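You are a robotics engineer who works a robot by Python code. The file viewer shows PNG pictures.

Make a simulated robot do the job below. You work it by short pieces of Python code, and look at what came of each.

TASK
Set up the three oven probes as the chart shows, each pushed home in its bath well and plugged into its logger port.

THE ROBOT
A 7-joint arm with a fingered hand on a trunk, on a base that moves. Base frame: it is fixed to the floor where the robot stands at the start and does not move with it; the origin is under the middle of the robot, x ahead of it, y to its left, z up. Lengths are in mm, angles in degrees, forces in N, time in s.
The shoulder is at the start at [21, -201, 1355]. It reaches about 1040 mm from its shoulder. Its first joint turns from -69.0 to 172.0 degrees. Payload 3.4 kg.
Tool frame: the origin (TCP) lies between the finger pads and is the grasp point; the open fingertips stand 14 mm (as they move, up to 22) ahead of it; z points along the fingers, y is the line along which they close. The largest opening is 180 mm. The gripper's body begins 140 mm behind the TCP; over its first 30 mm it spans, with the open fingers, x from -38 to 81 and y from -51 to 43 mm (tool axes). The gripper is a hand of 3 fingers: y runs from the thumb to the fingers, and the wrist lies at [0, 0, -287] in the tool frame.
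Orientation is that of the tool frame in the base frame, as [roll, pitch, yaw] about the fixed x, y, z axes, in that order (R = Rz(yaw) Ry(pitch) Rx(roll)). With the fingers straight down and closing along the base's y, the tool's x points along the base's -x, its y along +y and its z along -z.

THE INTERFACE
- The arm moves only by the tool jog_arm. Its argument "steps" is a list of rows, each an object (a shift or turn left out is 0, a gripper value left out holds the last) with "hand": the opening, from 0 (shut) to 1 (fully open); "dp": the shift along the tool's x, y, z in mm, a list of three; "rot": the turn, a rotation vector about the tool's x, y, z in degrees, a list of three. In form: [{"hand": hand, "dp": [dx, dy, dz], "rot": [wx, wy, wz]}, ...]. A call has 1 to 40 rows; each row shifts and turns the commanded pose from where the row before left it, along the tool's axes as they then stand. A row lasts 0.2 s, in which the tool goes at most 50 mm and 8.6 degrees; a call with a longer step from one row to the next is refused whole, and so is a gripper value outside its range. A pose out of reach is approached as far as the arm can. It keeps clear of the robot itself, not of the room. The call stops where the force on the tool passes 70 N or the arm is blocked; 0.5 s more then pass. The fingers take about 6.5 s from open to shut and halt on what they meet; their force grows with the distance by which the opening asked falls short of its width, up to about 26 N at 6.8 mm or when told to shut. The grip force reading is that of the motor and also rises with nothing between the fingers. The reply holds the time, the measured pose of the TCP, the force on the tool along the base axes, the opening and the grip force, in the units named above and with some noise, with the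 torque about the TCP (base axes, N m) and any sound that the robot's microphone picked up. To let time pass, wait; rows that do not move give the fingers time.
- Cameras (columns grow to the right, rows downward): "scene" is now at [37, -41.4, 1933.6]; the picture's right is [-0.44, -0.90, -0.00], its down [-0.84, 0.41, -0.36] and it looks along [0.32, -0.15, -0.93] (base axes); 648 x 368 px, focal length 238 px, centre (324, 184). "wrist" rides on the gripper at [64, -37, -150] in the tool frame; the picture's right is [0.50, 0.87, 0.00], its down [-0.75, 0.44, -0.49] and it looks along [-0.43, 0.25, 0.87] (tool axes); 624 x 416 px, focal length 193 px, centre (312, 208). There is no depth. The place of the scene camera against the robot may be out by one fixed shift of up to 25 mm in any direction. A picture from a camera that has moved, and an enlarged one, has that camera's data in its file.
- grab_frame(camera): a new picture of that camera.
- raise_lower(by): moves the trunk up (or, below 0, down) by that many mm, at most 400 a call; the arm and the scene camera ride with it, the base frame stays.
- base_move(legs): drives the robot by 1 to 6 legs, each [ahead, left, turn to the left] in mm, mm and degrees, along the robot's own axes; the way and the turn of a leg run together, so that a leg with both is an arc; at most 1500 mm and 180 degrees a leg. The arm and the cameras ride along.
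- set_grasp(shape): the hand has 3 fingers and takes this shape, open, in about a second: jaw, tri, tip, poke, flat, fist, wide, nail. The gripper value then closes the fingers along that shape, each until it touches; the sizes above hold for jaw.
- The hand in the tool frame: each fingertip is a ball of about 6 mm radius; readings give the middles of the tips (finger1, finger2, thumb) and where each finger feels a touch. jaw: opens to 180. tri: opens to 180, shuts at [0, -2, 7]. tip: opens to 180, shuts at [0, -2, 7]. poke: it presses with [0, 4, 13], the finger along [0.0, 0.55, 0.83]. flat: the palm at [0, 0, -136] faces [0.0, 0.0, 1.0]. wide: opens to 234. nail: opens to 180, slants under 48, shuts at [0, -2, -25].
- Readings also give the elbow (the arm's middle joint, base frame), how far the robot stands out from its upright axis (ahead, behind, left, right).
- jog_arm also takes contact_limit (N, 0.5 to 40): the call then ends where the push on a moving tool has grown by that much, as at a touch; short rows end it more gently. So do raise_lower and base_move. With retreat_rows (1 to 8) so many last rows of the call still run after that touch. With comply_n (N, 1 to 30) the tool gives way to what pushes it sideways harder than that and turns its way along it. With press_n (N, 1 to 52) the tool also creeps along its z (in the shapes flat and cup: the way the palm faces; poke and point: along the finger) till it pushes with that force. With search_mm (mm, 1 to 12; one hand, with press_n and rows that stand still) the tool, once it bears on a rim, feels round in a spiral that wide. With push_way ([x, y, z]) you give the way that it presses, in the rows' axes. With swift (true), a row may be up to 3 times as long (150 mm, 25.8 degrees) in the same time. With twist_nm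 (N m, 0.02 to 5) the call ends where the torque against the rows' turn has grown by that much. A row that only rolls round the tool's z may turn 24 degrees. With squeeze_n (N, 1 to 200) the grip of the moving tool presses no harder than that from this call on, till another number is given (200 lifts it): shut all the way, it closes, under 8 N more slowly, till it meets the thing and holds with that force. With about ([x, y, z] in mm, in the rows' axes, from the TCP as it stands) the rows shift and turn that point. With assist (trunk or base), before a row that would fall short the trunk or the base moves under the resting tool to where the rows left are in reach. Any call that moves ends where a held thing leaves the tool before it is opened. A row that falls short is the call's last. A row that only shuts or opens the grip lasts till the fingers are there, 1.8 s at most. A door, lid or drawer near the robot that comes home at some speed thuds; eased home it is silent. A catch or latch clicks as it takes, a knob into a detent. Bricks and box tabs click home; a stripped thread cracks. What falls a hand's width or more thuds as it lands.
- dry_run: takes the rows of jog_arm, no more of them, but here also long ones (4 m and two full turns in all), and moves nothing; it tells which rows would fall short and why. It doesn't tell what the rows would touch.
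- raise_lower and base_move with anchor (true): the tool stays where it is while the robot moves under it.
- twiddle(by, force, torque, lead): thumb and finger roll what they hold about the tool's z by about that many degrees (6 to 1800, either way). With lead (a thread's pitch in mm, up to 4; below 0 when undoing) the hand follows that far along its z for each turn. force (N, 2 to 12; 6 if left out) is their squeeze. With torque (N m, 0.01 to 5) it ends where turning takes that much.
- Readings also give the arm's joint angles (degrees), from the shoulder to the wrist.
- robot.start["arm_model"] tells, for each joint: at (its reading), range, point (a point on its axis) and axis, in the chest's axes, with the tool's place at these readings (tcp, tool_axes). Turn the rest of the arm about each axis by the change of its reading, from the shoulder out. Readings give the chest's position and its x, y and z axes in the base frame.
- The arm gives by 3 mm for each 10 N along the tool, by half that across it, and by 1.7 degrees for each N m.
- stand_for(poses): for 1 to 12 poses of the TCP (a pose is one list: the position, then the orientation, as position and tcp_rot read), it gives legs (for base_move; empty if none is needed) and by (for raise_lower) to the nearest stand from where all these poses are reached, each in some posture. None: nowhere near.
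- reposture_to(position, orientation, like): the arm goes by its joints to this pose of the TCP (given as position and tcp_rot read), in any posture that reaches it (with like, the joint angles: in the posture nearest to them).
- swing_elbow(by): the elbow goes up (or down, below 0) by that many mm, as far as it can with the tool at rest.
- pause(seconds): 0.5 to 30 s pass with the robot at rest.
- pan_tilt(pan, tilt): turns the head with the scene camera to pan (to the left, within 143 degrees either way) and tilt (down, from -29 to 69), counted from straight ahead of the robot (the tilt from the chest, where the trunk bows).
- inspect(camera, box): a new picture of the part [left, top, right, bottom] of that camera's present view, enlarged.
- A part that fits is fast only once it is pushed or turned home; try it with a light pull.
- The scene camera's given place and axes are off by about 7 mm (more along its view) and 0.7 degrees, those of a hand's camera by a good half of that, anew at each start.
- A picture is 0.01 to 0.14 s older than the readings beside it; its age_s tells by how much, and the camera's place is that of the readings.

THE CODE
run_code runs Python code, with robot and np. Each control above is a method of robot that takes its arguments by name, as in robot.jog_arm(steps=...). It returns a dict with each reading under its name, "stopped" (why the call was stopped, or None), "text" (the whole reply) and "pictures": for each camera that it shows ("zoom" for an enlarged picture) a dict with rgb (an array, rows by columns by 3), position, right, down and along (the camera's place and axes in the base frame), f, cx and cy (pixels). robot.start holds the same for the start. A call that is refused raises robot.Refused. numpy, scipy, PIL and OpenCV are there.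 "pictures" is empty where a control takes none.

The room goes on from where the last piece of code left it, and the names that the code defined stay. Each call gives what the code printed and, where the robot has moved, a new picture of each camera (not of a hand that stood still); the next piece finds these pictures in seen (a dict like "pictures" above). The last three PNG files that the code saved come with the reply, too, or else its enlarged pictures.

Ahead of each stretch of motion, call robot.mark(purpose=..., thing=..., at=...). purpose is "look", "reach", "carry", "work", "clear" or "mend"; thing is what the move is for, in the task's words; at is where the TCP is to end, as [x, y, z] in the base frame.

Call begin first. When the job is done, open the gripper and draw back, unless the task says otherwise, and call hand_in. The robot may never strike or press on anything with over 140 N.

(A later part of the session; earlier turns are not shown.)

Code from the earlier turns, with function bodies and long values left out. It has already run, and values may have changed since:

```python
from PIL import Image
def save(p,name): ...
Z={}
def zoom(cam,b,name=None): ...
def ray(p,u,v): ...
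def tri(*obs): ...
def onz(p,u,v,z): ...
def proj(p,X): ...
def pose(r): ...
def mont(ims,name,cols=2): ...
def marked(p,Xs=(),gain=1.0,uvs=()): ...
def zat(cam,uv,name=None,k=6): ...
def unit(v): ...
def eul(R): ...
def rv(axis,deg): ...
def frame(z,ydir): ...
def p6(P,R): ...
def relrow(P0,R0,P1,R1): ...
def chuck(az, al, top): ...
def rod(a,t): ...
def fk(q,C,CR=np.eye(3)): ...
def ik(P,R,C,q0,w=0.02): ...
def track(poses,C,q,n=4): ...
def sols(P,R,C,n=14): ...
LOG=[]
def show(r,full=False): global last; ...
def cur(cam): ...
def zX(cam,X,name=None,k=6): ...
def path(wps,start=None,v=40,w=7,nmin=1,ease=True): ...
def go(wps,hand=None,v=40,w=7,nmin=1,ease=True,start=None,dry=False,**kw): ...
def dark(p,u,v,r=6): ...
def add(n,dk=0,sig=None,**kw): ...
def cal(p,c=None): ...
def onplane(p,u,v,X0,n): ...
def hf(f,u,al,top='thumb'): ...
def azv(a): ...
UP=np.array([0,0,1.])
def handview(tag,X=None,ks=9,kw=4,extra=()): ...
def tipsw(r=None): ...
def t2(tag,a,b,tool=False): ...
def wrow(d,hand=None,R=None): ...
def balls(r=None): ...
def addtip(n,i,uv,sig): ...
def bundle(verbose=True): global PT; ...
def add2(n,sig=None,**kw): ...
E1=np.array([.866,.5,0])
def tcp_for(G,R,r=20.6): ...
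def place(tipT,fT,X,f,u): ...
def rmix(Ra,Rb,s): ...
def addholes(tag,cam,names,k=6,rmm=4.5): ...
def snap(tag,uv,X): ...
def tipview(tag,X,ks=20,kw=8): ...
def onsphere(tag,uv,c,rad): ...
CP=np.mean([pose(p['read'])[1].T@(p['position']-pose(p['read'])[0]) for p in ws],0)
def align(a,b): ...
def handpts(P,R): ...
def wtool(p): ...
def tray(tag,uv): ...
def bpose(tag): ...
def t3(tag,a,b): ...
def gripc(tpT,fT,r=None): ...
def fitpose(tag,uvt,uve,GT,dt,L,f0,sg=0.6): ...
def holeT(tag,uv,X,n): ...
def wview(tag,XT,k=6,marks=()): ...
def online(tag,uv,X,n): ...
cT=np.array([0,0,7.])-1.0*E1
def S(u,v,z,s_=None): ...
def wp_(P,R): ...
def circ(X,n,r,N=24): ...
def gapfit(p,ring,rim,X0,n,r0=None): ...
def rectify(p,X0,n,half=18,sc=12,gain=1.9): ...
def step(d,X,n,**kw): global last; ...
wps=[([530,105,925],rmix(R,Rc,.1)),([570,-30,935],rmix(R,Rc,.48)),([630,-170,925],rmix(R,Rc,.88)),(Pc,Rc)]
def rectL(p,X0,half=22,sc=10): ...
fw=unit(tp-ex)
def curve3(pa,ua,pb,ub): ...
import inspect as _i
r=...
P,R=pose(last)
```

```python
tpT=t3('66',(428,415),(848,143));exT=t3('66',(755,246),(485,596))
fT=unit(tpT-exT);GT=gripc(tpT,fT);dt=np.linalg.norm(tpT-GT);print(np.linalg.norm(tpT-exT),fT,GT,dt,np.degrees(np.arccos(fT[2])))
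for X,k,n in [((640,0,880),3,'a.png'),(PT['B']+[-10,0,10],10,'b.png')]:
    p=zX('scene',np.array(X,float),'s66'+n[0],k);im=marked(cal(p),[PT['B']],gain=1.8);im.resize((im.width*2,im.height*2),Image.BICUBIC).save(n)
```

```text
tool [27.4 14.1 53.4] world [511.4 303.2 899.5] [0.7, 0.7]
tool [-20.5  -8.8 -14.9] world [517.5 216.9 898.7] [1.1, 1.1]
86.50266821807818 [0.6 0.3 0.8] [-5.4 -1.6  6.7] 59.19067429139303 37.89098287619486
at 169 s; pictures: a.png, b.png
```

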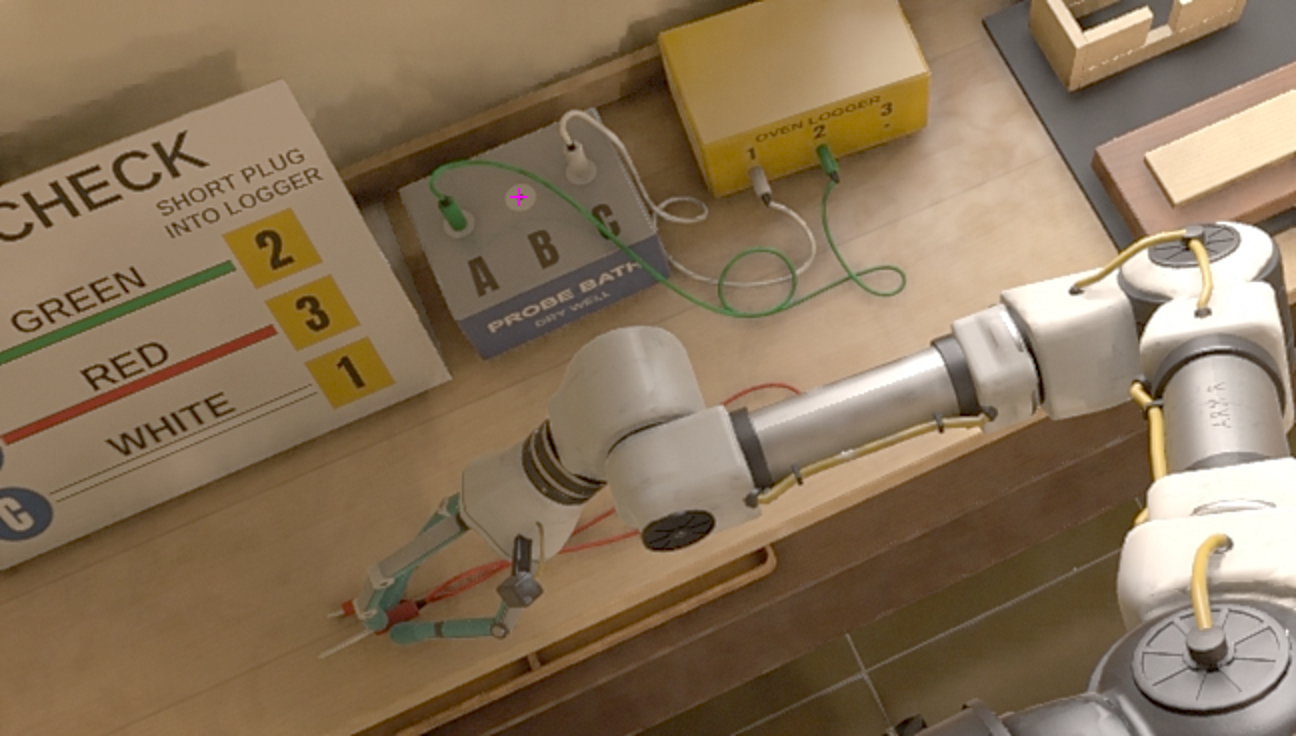

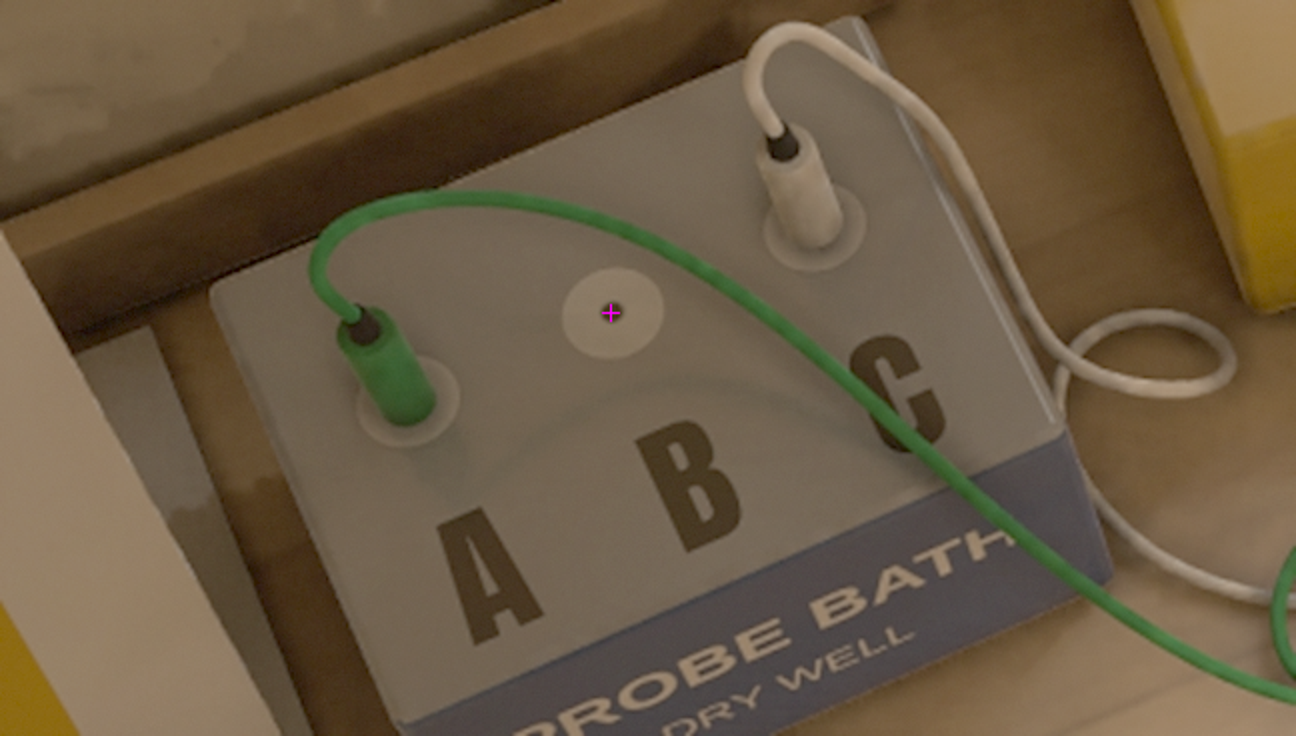

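```python
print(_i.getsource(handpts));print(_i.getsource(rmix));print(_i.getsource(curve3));print(cT,E1)
uB=azv(178);lean=azv(160)
def fdir(a): return -(UP*np.cos(np.radians(a))+lean*np.sin(np.radians(a)))
Pc,Rc=place(tpT,fT,PT['B']-13*fdir(15)+5*lean,fdir(15),uB)
Ph,Rh=place(tpT,fT,PT['B']-38*UP,-UP,uB)
print(Pc,Ph)
print(np.round(handpts(Pc,Rc)));print(np.round(handpts(Ph,Rh)))
P,R=pose(last)
wps=[(np.array([535,215,955.]),rmix(R,Rc,.15)),(np.array([610,125,1025.]),rmix(R,Rc,.6)),(np.array([695,58,1030.]),rmix(R,Rc,.93)),(Pc,Rc)]
for p,r_ in wps: print(p,p+r_@tpT,p+r_@exT,p+r_@CP)
go(wps,v=25,w=6,dry=True)
```

```text
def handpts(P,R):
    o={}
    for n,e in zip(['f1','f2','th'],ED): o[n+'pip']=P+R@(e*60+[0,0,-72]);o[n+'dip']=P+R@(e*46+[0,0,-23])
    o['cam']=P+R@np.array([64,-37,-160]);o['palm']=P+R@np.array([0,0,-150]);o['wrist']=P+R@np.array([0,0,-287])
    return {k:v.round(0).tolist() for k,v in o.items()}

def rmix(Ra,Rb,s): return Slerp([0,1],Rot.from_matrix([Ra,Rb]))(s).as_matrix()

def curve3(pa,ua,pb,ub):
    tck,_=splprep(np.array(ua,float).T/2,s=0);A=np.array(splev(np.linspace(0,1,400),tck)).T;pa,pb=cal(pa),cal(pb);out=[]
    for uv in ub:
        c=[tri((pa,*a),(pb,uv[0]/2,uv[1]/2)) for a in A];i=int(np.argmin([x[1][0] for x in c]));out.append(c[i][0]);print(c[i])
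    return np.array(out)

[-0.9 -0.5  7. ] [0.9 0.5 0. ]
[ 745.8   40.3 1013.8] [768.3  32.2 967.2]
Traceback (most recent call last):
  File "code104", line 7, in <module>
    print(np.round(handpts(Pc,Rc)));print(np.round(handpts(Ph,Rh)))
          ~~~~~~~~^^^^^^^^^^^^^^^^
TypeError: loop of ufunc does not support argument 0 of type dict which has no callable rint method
at 169 s; pictures: none, as the robot has not moved
```

```python
print(handpts(Pc,Rc));print(handpts(Ph,Rh))
P,R=pose(last)
wps=[(np.array([535,215,955.]),rmix(R,Rc,.15)),(np.array([610,125,1025.]),rmix(R,Rc,.6)),(np.array([695,58,1030.]),rmix(R,Rc,.93)),(Pc,Rc)]
for p,r_ in wps: print(p,p+r_@tpT,p+r_@exT,p+r_@CP)
go(wps,v=25,w=6,dry=True)
```

```text
{'f1pip': [652.0, 39.0, 1011.0], 'f1dip': [699.0, 39.0, 992.0], 'f2pip': [707.0, 95.0, 1079.0], 'f2dip': [741.0, 81.0, 1044.0], 'thpip': [708.0, -9.0, 1084.0], 'thdip': [742.0, 2.0, 1048.0], 'cam': [598.0, -22.0, 1086.0], 'palm': [628.0, 43.0, 1106.0], 'wrist': [520.0, 45.0, 1191.0]}
{'f1pip': [677.0, 31.0, 987.0], 'f1dip': [718.0, 33.0, 957.0], 'f2pip': [748.0, 80.0, 1045.0], 'f2dip': [772.0, 70.0, 1001.0], 'thpip': [748.0, -23.0, 1040.0], 'thdip': [772.0, -9.0, 998.0], 'cam': [641.0, -37.0, 1068.0], 'palm': [676.0, 26.0, 1086.0], 'wrist': [592.0, 21.0, 1194.0]}
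[535. 215. 955.] [525.3 271.9 933.3] [543.6 189.7 953. ] [ 462.5  132.  1080.8]
[ 610.  125. 1025.] [604.3 151.  969.4] [ 623.4  111.5 1044. ] [ 494.2   71.  1132.9]
[ 695.   58. 1030.] [712.1  58.3 970.8] [ 699.7   59.  1056.4] [ 556.9   -1.  1103.6]
[ 745.8   40.3 1013.8] [768.8  36.5 956.7] [ 747.8   44.1 1040.3] [ 605.6  -22.7 1079.7]
25 every row is in reach
fingertips at the last pose, as now bent (base frame): [[745.0, 41.0, 1005.0], [755.0, 53.0, 1014.0], [756.0, 30.0, 1016.0]]
at 169 s; pictures: scene, wrist
```

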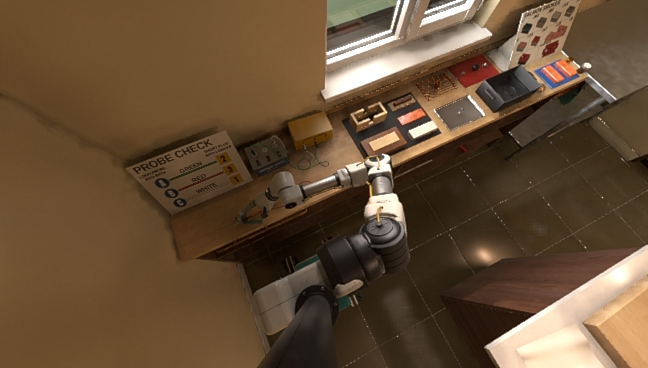

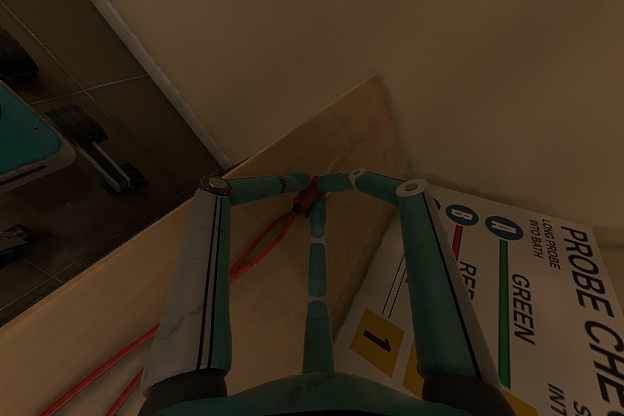

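```python
uB=azv(176)
Pc,Rc=place(tpT,fT,PT['B']-13*fdir(15)+5*lean,fdir(15),uB)
robot.mark(purpose='carry',thing='red probe',at=[float(x) for x in Pc])
wps=[(np.array([535,215,958.]),rmix(R,Rc,.15)),(np.array([610,125,1028.]),rmix(R,Rc,.6)),(np.array([695,58,1030.]),rmix(R,Rc,.93)),(Pc,Rc)]
go(wps,v=25,w=6)
P,R=pose(last);handview('67',P+R@(GT+20*fT),ks=8,kw=4,extra=[PT['B'],P+R@tpT,P+R@exT])
```

```text
t 174.9 stop None | P [746.5, 41.3, 1015.0] [-145.3, 41.7, -136.6] F [-0.8, -0.5, -0.7] T [0.01, -0.04, 0.01] w 13.3 gf 3.0 
 tips [[7.1, 4.2, 4.9], [-9.1, 8.8, 6.9], [0.3, -12.6, 6.6]] q [90.1, 25.1, -125.8, 120.9, 18.7, -82.0, -0.5] elbow [511.9, -279.6, 1333.9]
  {'touch': [[1.0, 2.4, 8.8], [-8.4, 4.3, 6.5], [-2.1, -7.2, 7.1]], "joints allow a turn about the tool's z of": [270.0, -190.0]}
at 175 s; pictures: scene, wrist, m1.png, m2.png
```

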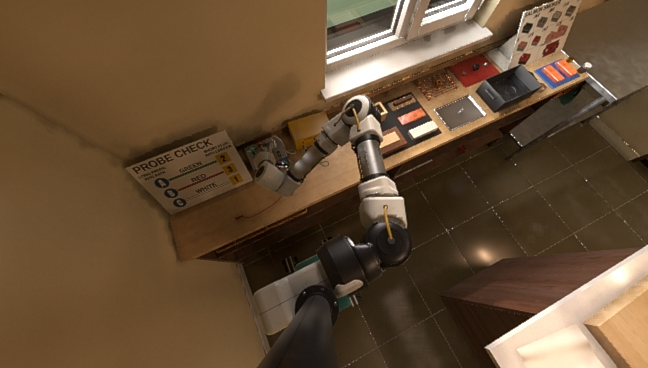

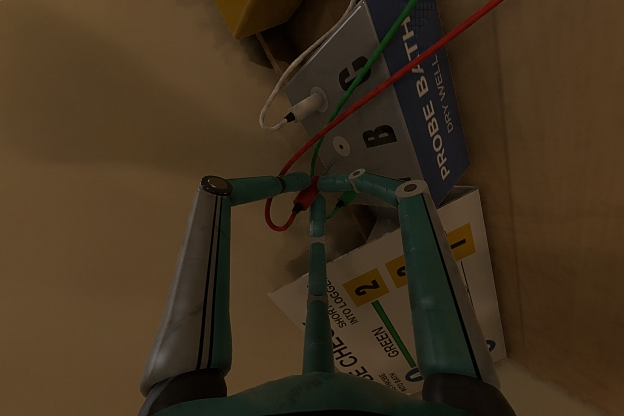

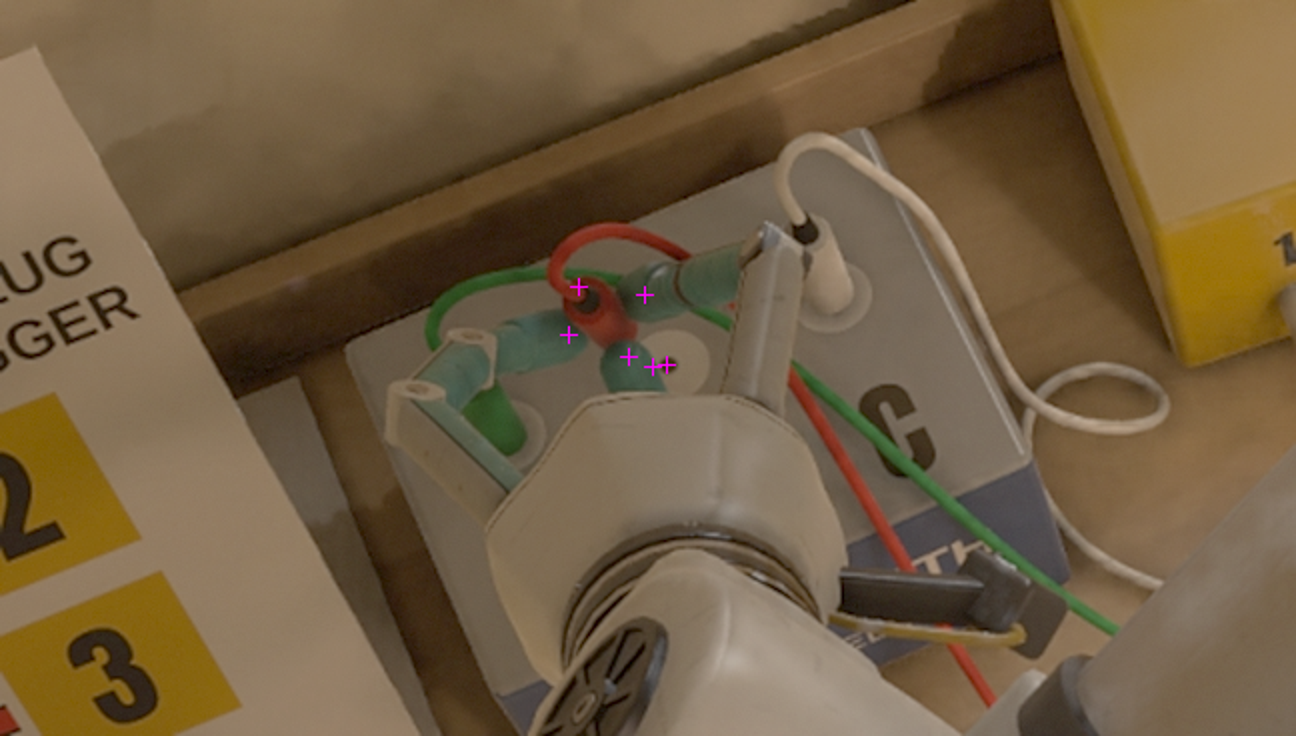

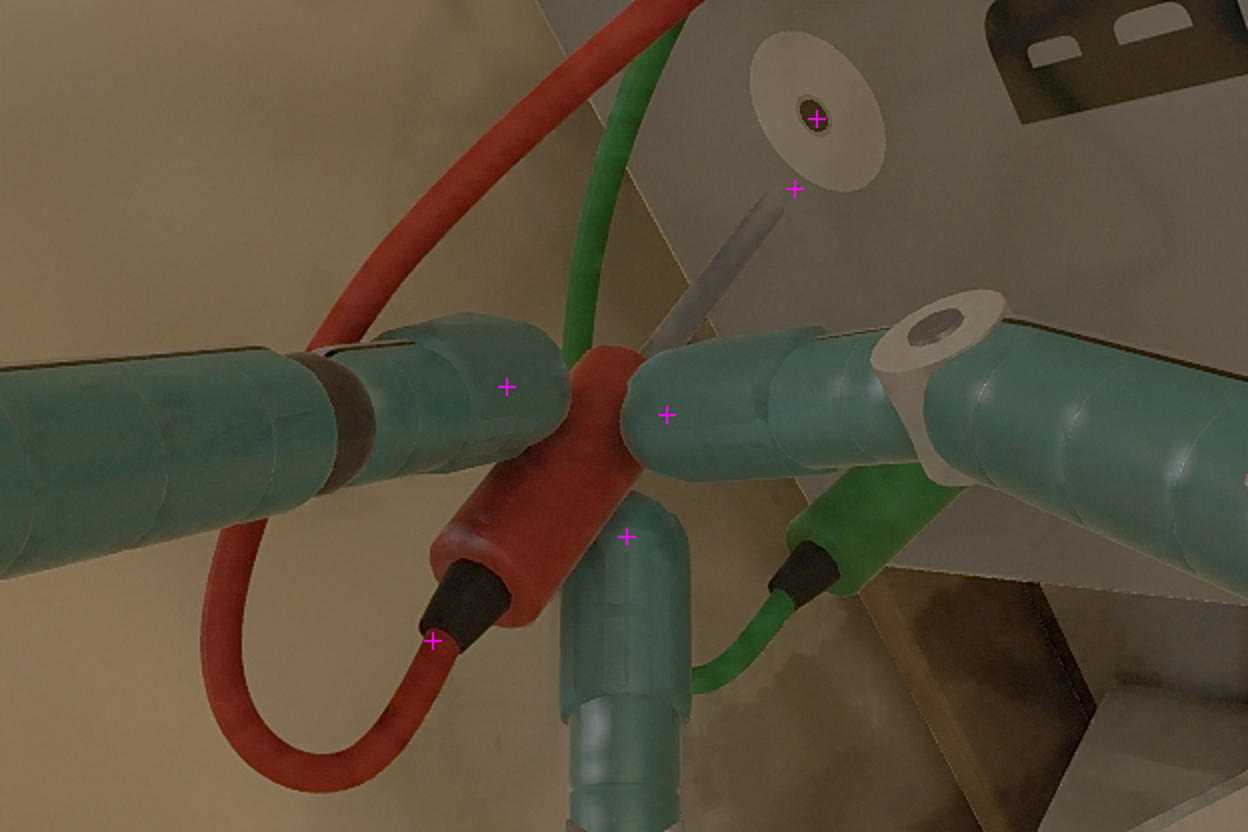

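```python
GT2=gripc(tpT,fT);print(GT,GT2)
tp2,f2=fitpose('67',(783,190),(438,638),GT,dt,86.5,fT);print(tp2,f2,tpT,fT)
hT=holeT('67',(814,116),PT['B'],UP);P,R=bpose('67');print('hole',P+R@hT,'tip',P+R@tp2,'dir',np.round(R@f2*100))
ex2=t3('67',(580,296),(438,638))
G2=curve3(Z['s66b'],[(340,225),(400,203),(480,198),(570,212),(650,243),(720,283),(800,343),(880,412)],Z['w67'],[(578,345),(585,270),(598,200),(620,120),(650,55)])
```

```text
[-5.4 -1.6  6.7] [-5.3 -1.5  6.8]
res [-0.2 -0.6  0.   0.   0.1  0.   0.2  0. ]
[25.7 12.9 54.8] [0.5 0.3 0.8] [27.4 14.1 53.4] [0.6 0.3 0.8]
hole [777.2  32.9 944.2] tip [771.5  36.8 958.7] dir [ 28.  -9. -96.]
tool [-19.7  -8.9 -15.9] world [ 746.8   44.1 1041.6] [0.8, 0.8]
(array([781.1,  39.2, 992.2]), [0.0, 0.0])
(array([775.6,  30.3, 988.8]), [0.0, 0.0])
(array([769. ,  22.6, 986.1]), [0.0, 0.0])
(array([758.4,  14.2, 984.7]), [0.0, 0.0])
(array([753.5,   9.4, 980.3]), [0.0, 0.0])
at 175 s; pictures: none, as the robot has not moved
```

```python
HB=P+R@hT;fw_=R@f2
Pn=HB-3*fw_-R@tp2
go([(Pn,R)],start=(P,R),v=6)
wview('68',tp2-22*f2,6,marks=[tp2,tp2+3*f2])
```

```text
t 176.9 stop None | P [751.5, 37.5, 1002.2] [-145.4, 41.8, -136.7] F [0.3, -0.1, -1.3] T [0.01, -0.03, -0.02] w 13.3 gf 3.1 
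 tips [[7.1, 4.2, 4.9], [-9.1, 8.8, 6.9], [0.3, -12.6, 6.6]] q [89.3, 25.1, -127.1, 119.2, 17.3, -80.4, 0.2] elbow [511.5, -278.9, 1333.3]
  {'touch': [[2.3, 2.0, 9.3], [-8.2, 4.2, 6.2], [-2.8, -8.3, 6.7]], "joints allow a turn about the tool's z of": [270.0, -190.0]}
pred [array([732. , 275.7]), array([745.8, 257.8])]
at 177 s; pictures: scene, wrist, m2.png
```

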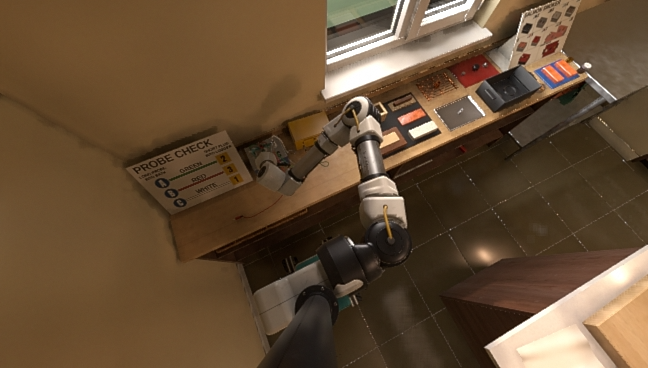

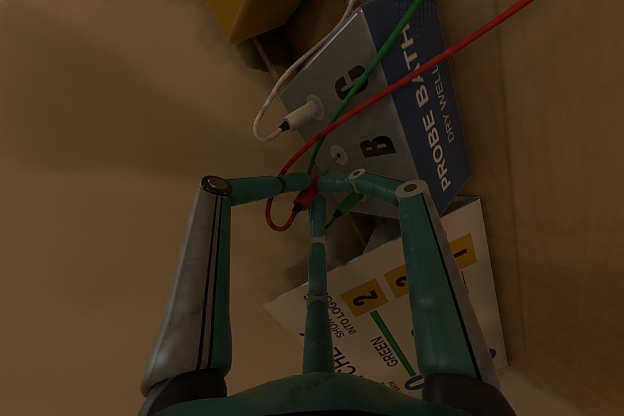

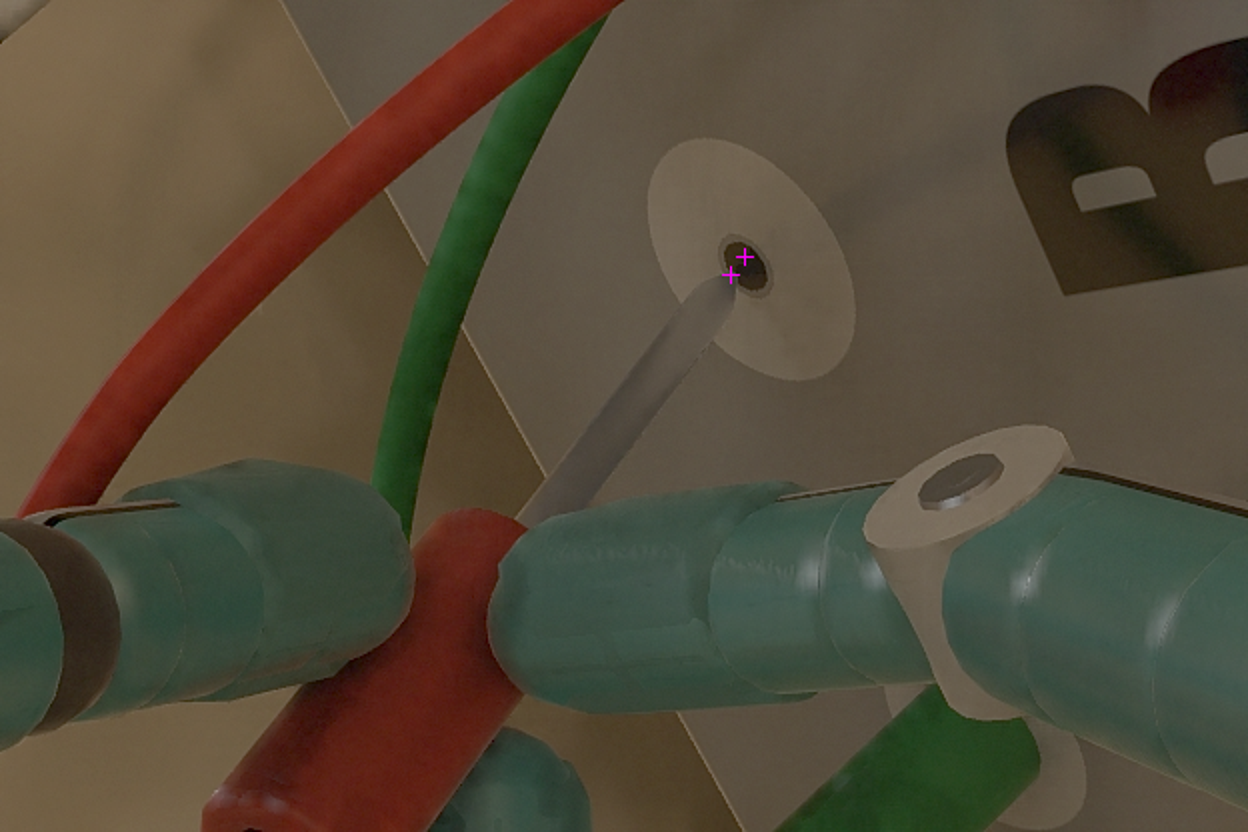

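```python
tp3,f3=fitpose('68',(730,277),None,tp2-dt*f2,dt,86.5,f2)
hT=holeT('68',(746,266),PT['B'],UP);P,R=bpose('68');HB=P+R@hT;print(HB,P+R@tp3)
Rv=align(R@f3,-UP)@R
def at(d,s):
    Rr=rmix(R,Rv,s);return (HB-Rr@(tp3-d*f3),Rr)
robot.mark(purpose='work',thing='red probe into well B',at=[float(x) for x in at(19,1)[0]])
go([at(-.5,0),at(4,.15),at(7,.5),at(10,.85)],start=(P,R),v=3,w=2.5,contact_limit=3,ease=False)
wview('69',tp2-30*f2,5,marks=[tp3,tp3-10*f3,tp3-86.5*f3])
```

```text
res [ 0.  0.  0.  0. -0.  0.]
[777.5  33.7 944.2] [777.4  33.6 946.3]
t 179.0 stop None | P [765.4, 32.5, 995.4] [-160.4, 33.2, -145.8] F [-0.5, 0.1, -0.8] T [0.01, -0.02, 0.0] w 13.3 gf 3.0 
 tips [[6.5, 5.3, 4.4], [-9.1, 8.8, 6.9], [0.3, -12.6, 6.6]] q [93.0, 28.2, -121.5, 115.7, 36.2, -67.5, -9.9] elbow [504.3, -297.4, 1359.9]
  {'touch': [[3.1, 3.6, 8.8], [-8.7, 3.5, 6.6], [-1.8, -7.8, 6.4]], "joints allow a turn about the tool's z of": [280.0, -180.0]}
pred [array([748.3, 253.7]), array([709., 305.]), array([320.1, 812.3])]
at 179 s; pictures: scene, wrist, m2.png
```

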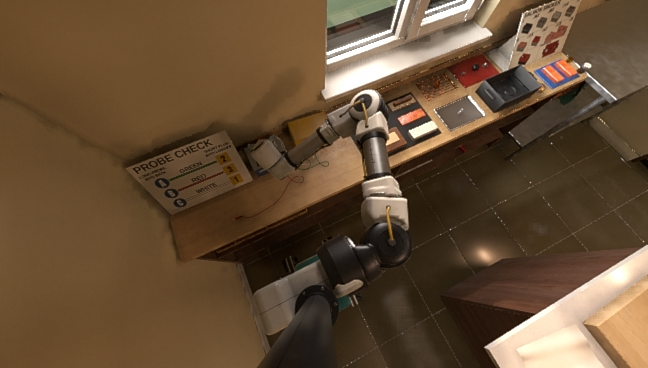

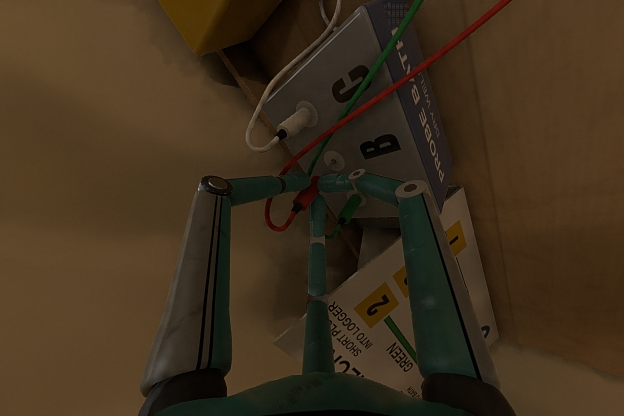

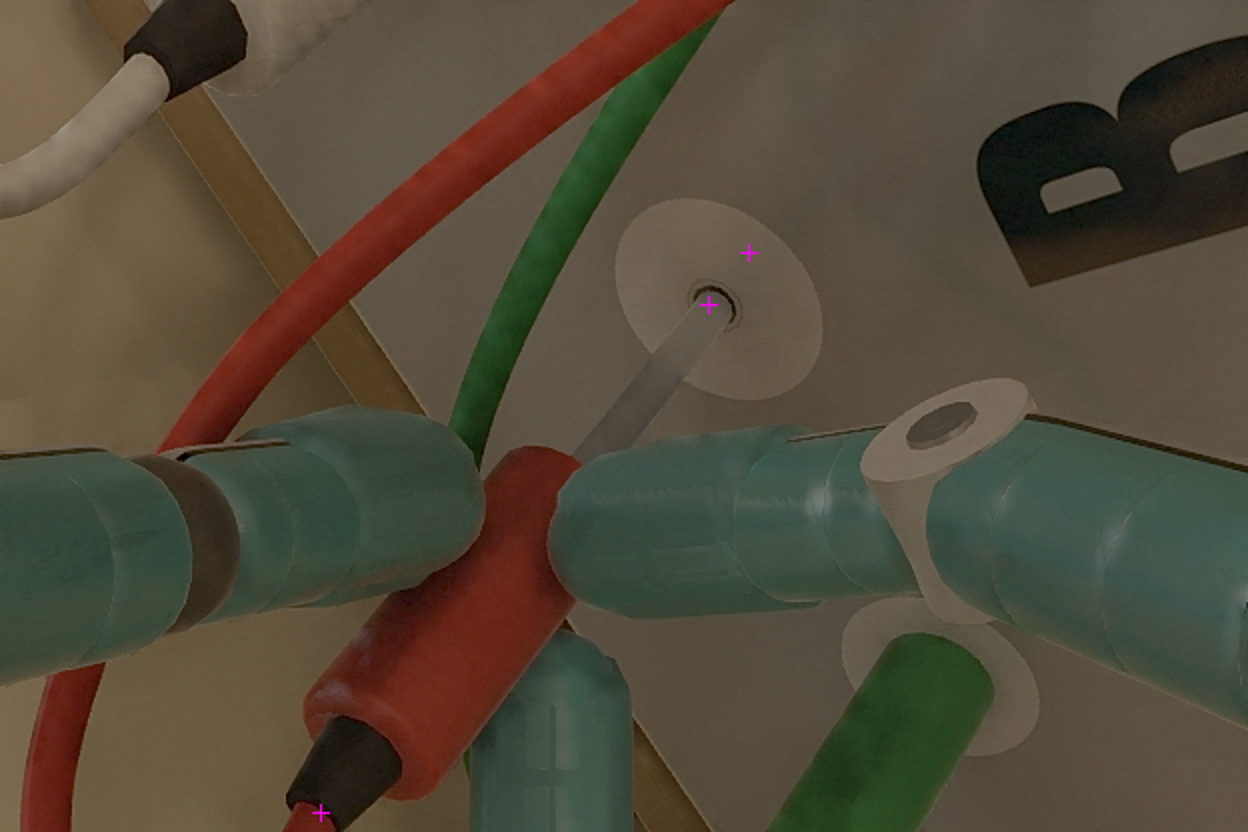

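```python
go([at(13,1),at(21,1)],start=bpose('69'),v=3,w=2.5,contact_limit=2.5,ease=False)
wview('70',tp2-50*f2,4.5,marks=[tp3-21*f3,tp3-86.5*f3])
```

```text
t 180.4 stop stopped in row 4: the force on the tool changed by as much as was asked; the commanded pose now lies on the row's line, as far along as the tool got | P [768.9, 32.6, 992.9] [-162.9, 31.5, -147.2] F [-0.2, -0.5, 0.8] T [-0.01, -0.03, 0.0] w 13.6 gf 3.7 
 tips [[6.5, 5.3, 4.4], [-9.1, 8.8, 6.9], [0.3, -12.6, 6.6]] q [93.4, 28.3, -120.5, 114.2, 40.5, -65.4, -12.5] elbow [502.2, -299.4, 1360.7]
  {'touch': [[3.2, 3.5, 8.6], [-7.8, 4.3, 6.7], [-1.2, -7.4, 7.0]], "joints allow a turn about the tool's z of": [280.0, -180.0], 'stopped in row 4': "the force on the tool changed by as much as was asked; the commanded pose now lies on the row's line, as far along as the tool got"}
pred [array([745.2, 257.4]), array([436.5, 660.2])]
at 180 s; pictures: scene, wrist, m2.png
```

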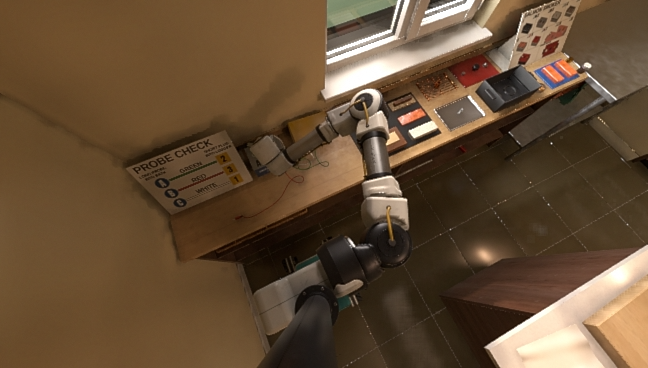

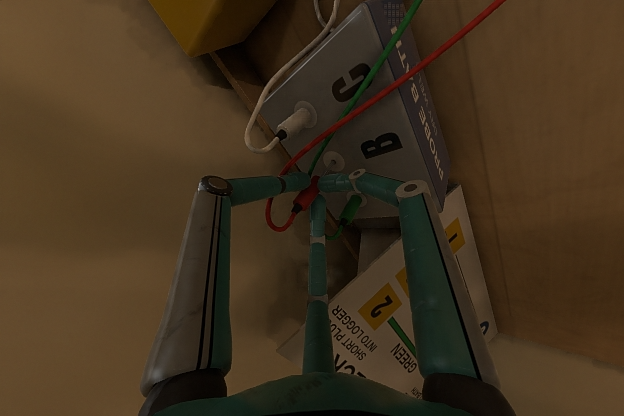

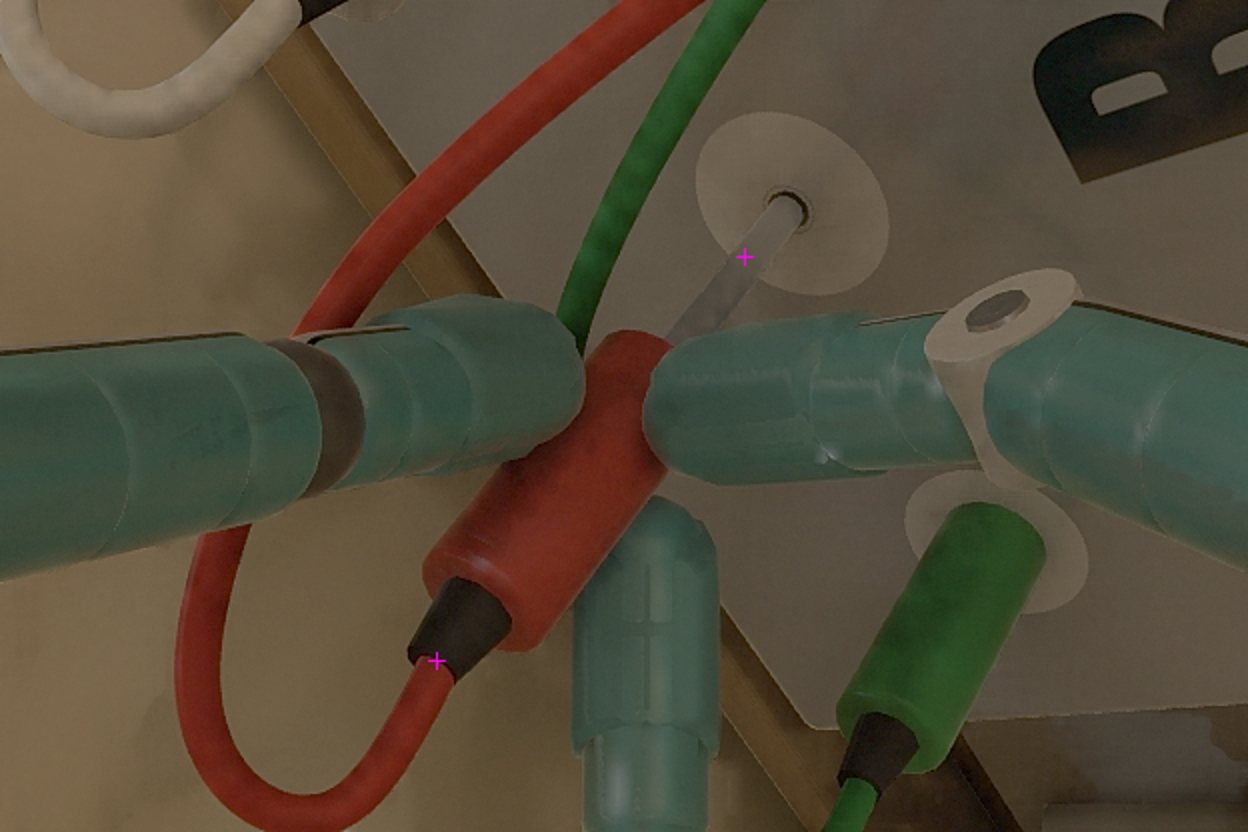

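```python
P,R=bpose('70');hT=holeT('70',(788,210),PT['B'],UP);HB=P+R@hT;print(HB)
t,e=online('70',(431,666),HB,UP);print(t,e,86.6-t)
for r_ in LOG:
    p=r_['position']
    if p[0]>740 and p[1]>-40 and p[2]<1010: print(r_['clock'],p,r_['contact_force'],r_['grip_width'],r_['grip_force'],bool(r_['stopped']),r_.get('sound') or [v for k,v in r_.items() if 'hear' in k or 'sound' in k])
```

```text
[776.1  33.1 944.2]
75.93329428583326 [ 0.3 -0.5  0. ] 10.666705714166739
52.5 [771.6, -11.0, 1000.8] [1.0, 0.2, -1.0] 12.4 2.8 False []
53.7 [770.9, -11.3, 993.2] [-1.3, -1.3, -2.1] 13.5 3.5 True []
57.4 [773.5, -13.5, 995.6] [-1.8, 1.4, -0.7] 14.9 20.3 False []
59.8 [773.8, -12.8, 968.2] [-4.1, 0.6, 7.2] 15.2 19.9 False []
61.0 [775.2, -12.8, 967.1] [-1.3, 1.1, 9.2] 15.3 20.4 False ['snap']
62.1 [772.7, -14.2, 968.5] [-0.9, 1.6, -0.7] 14.3 19.7 False []
63.0 [774.9, -13.6, 970.3] [-0.6, 1.2, -2.2] 14.5 19.7 False []
64.0 [773.1, -14.9, 971.9] [-0.2, -0.4, -0.5] 26.0 0.0 False []
107.1 [767.3, 83.1, 1007.8] [0.3, -0.5, 0.3] 12.4 3.0 False []
108.9 [764.8, 83.4, 988.1] [0.8, 0.7, 1.8] 12.3 2.4 False []
111.7 [768.7, 84.0, 995.5] [-1.3, -0.2, 0.1] 12.5 13.8 False []
113.9 [769.3, 84.6, 967.6] [-5.4, -1.6, 9.6] 13.8 20.0 False ['snap']
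115.2 [770.1, 83.9, 970.5] [-2.1, -0.4, -1.0] 13.4 19.8 False []
115.9 [769.2, 83.9, 974.9] [-2.9, -1.2, 0.2] 13.4 19.7 False []
116.7 [769.0, 83.9, 974.8] [-4.2, -0.1, -0.2] 13.5 19.3 False []
117.5 [768.7, 84.8, 974.0] [0.0, 0.4, 2.5] 13.8 20.5 False []
118.2 [767.8, 83.5, 972.5] [-1.3, 0.2, 6.4] 14.3 19.6 False []
118.9 [768.0, 84.2, 970.6] [-2.3, -1.1, 6.9] 14.5 19.4 False []
119.7 [769.5, 85.4, 968.6] [-1.5, -0.3, 6.6] 14.5 19.8 False []
120.4 [767.4, 85.0, 967.1] [-2.4, -1.4, 9.2] 14.6 19.7 False []
121.6 [767.5, 85.0, 966.9] [-4.1, -0.8, 11.4] 15.0 19.8 False []
122.4 [768.4, 84.7, 966.7] [-5.0, -2.4, 17.7] 15.2 20.6 False []
124.4 [768.7, 83.6, 1000.0] [-1.5, 0.8, -0.8] 13.4 13.2 False ['pop']
127.2 [768.5, 83.6, 968.0] [-3.0, -1.3, 3.8] 13.9 18.0 True ['snap']
129.5 [768.9, 84.0, 968.4] [-0.7, 0.5, 0.4] 27.3 0.1 False []
176.9 [751.5, 37.5, 1002.2] [0.3, -0.1, -1.3] 13.3 3.1 False []
179.0 [765.4, 32.5, 995.4] [-0.5, 0.1, -0.8] 13.3 3.0 False []
180.4 [768.9, 32.6, 992.9] [-0.2, -0.5, 0.8] 13.6 3.7 True []
at 180 s; pictures: none, as the robot has not moved
```

```python
r=robot.jog_arm(steps=[wrow([0,0,-.5],0.02)]+[wrow([0,0,-2])]*5,squeeze_n=6.5,contact_limit=4.5);show(r)
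wview('71',tp2-50*f2,4.5,marks=[tp3-21*f3,tp3-86.5*f3])
```

```text
t 182.0 stop stopped in row 5: the force on the tool changed by as much as was asked; the commanded pose now lies on the row's line, as far along as the tool got | P [767.4, 33.6, 991.4] [-162.9, 31.5, -147.2] F [-2.2, -1.7, 1.0] T [0.01, 0.03, -0.01] w 13.5 gf 6.6 
 tips [[5.0, 4.0, 4.2], [-8.9, 8.3, 7.1], [0.5, -11.7, 6.6]] q [93.0, 28.2, -120.5, 114.1, 40.1, -65.5, -12.3] elbow [503.9, -297.5, 1357.3]
  {'touch': [[4.1, 3.1, 11.5], [-8.2, 3.9, 6.3], [-2.2, -8.5, 6.9]], "joints allow a turn about the tool's z of": [280.0, -180.0], 'stopped in row 5': "the force on the tool changed by as much as was asked; the commanded pose now lies on the row's line, as far along as the tool got"}
pred [array([745.2, 257.4]), array([436.5, 660.2])]
at 182 s; pictures: scene, wrist, m2.png
```

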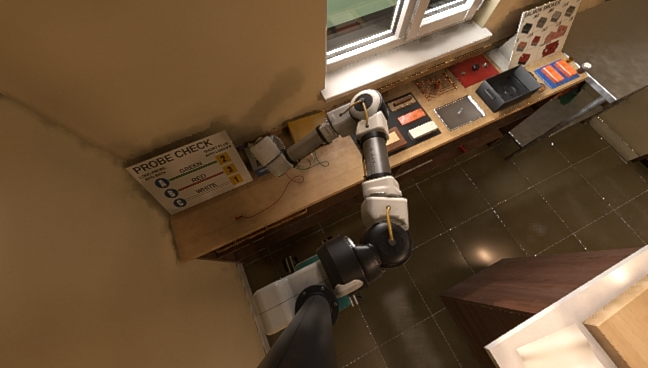

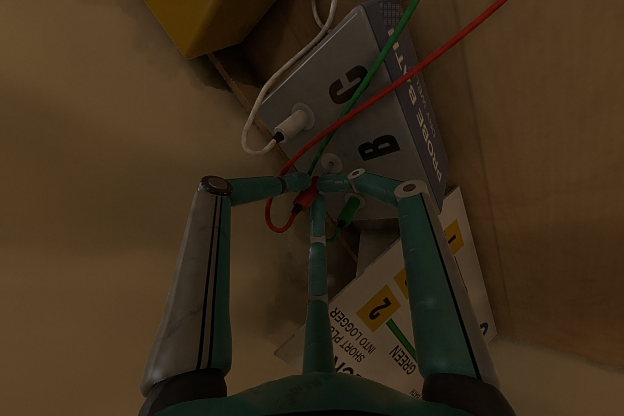

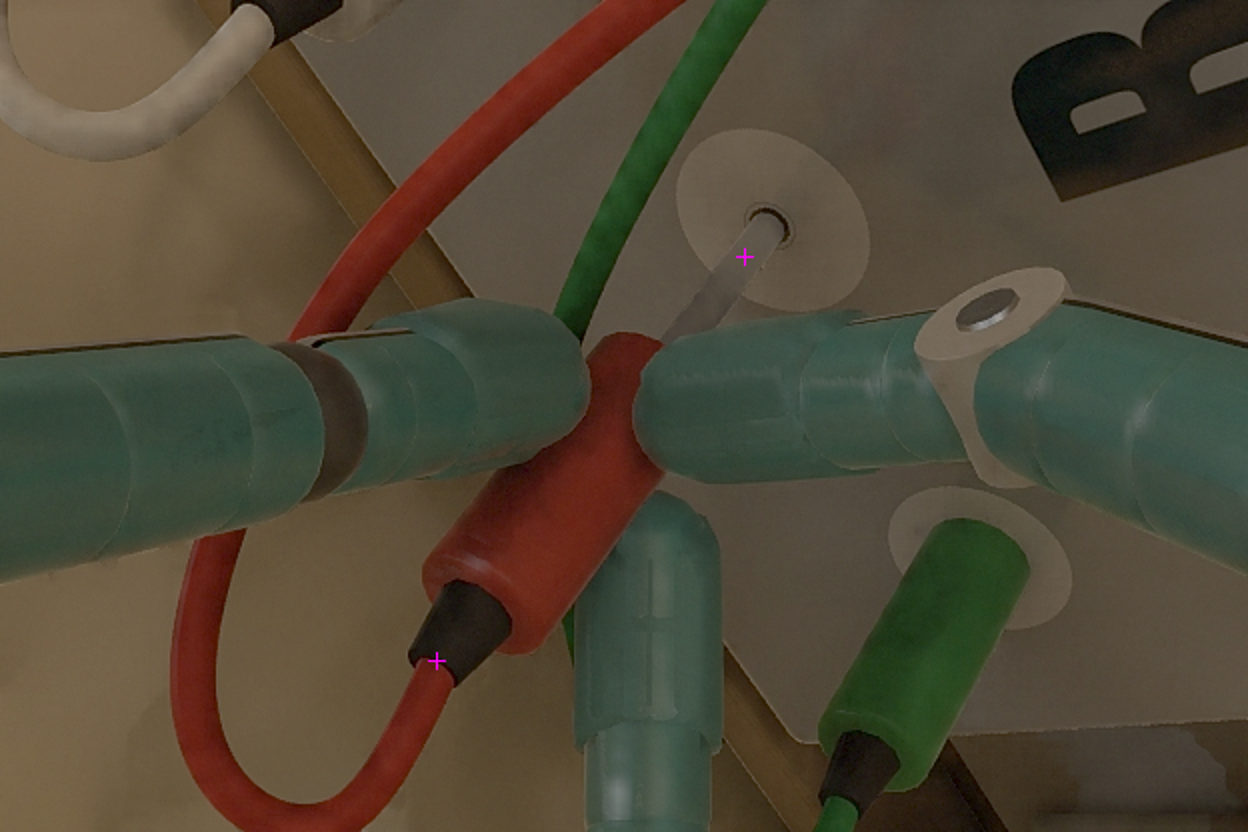

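```python
P,R=bpose('71');hT=holeT('71',(769,227),PT['B'],UP);HB=P+R@hT;print(HB)
t,e=online('71',(432,669),HB,UP);print(t,e,86.6-t)
t=min(t,73.5)
Pn=HB+UP*(t-43+21)-R@cT;d=Pn-P;print(d)
r=robot.jog_arm(steps=[dict(hand=0.125),wrow(d*.5),wrow(d*.5),dict(hand=0),{}],squeeze_n=19);show(r)
wview('72',tp2-50*f2,4.5,marks=[cT])
```

```text
[776.5  33.8 944.2]
72.71738317731341 [-0.1  0.2  0. ] 13.882616822686586
[3.6 0.8 9.5]
t 185.2 stop None | P [771.6, 33.2, 999.0] [-163.1, 31.2, -147.3] F [-2.2, 1.1, -0.1] T [0.0, 0.19, -0.02] w 14.1 gf 19.2 
 tips [[11.5, 6.8, 7.0], [-7.7, 6.4, 7.1], [-0.7, -10.9, 6.6]] q [93.9, 28.3, -119.9, 114.1, 41.8, -65.4, -13.4] elbow [501.2, -300.4, 1363.3]
  {'mean force': [-1.97, 0.22, 0.11], 'touch': [[10.9, 5.7, 11.7], [-5.8, 3.8, 5.8], [-1.6, -8.6, 6.3]], "joints allow a turn about the tool's z of": [280.0, -180.0]}
pred [array([615.9, 441.3])]
at 185 s; pictures: scene, wrist, m2.png
```

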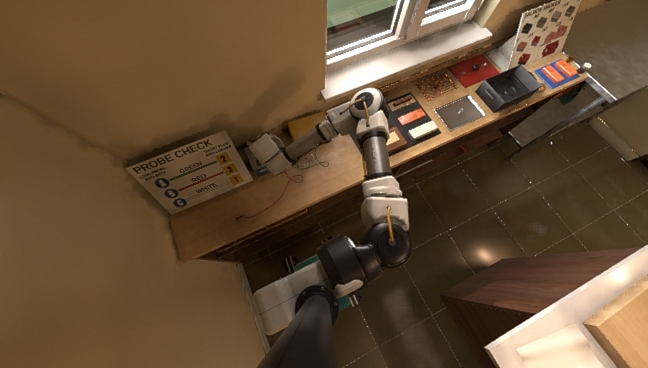

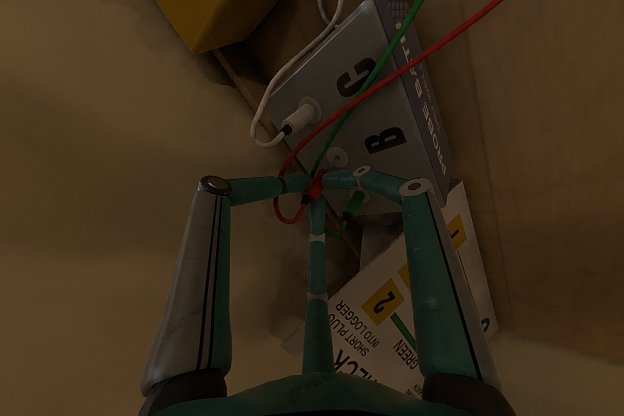

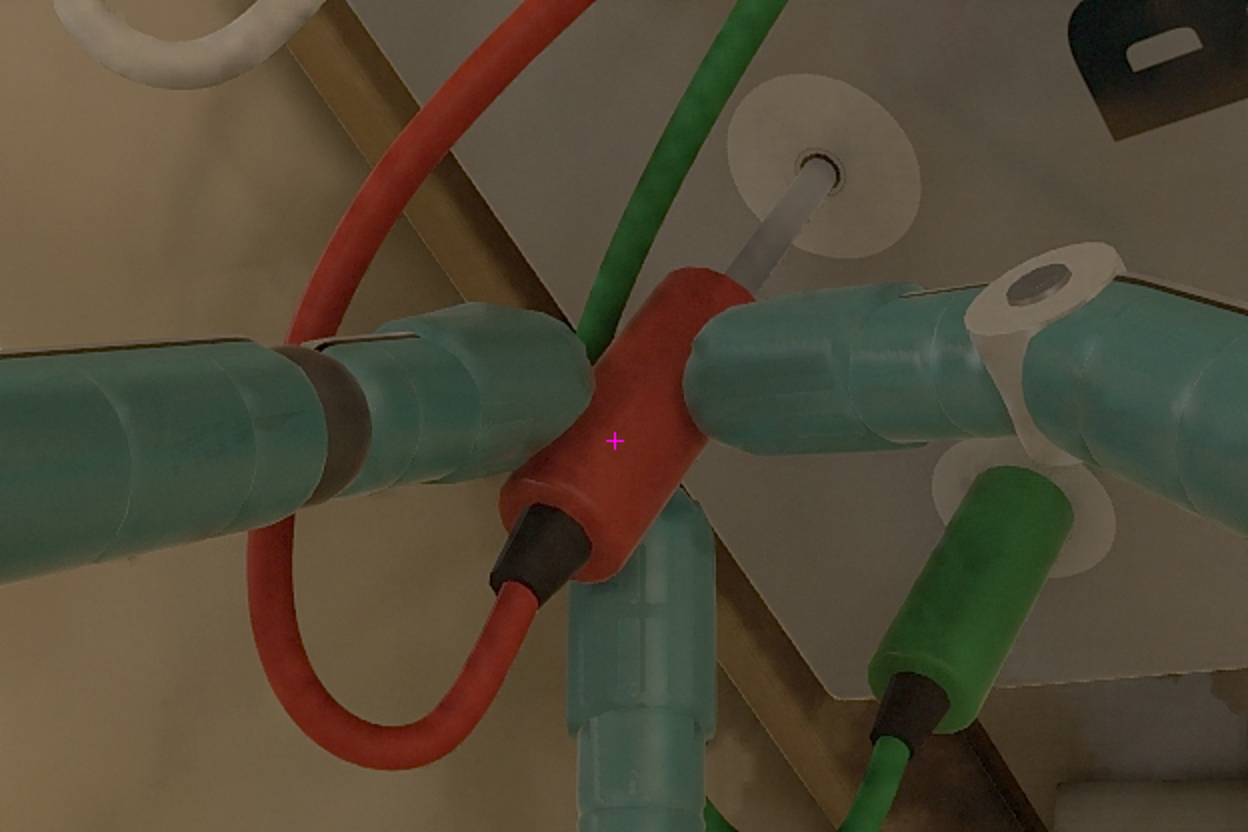

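```python
P,R=bpose('72');t,e=online('72',(517,590),HB,UP);print(t,e)
robot.mark(purpose='work',thing='red probe pushed home in well B',at=[float(x) for x in P-UP*(t-43)])
D=t-43+8
rows=[wrow([.1,0,-(D-12)/6])]*6+[wrow([0,0,-2])]*6
r=robot.jog_arm(steps=rows,contact_limit=13);show(r)
wview('73',tp2-50*f2,3.5,marks=[cT])
```

```text
70.8638045355081 [-0.3  0.6  0. ]
t 187.9 stop None | P [771.5, 33.4, 970.2] [-163.1, 31.5, -147.5] F [-6.3, -3.4, 9.0] T [-0.03, 0.26, -0.03] w 14.3 gf 18.6 
 tips [[10.6, 6.1, 6.1], [-7.7, 6.4, 7.1], [-0.6, -11.6, 6.2]] q [90.4, 27.5, -120.7, 111.5, 38.4, -64.3, -12.3] elbow [505.2, -293.7, 1343.8]
  {'touch': [[11.2, 3.7, 12.3], [-5.9, 3.5, 5.2], [-0.7, -9.4, 6.2]], "joints allow a turn about the tool's z of": [280.0, -180.0], 'heard': 'snap'}
pred [array([617.7, 435.6])]
at 188 s; pictures: scene, wrist, m2.png
```

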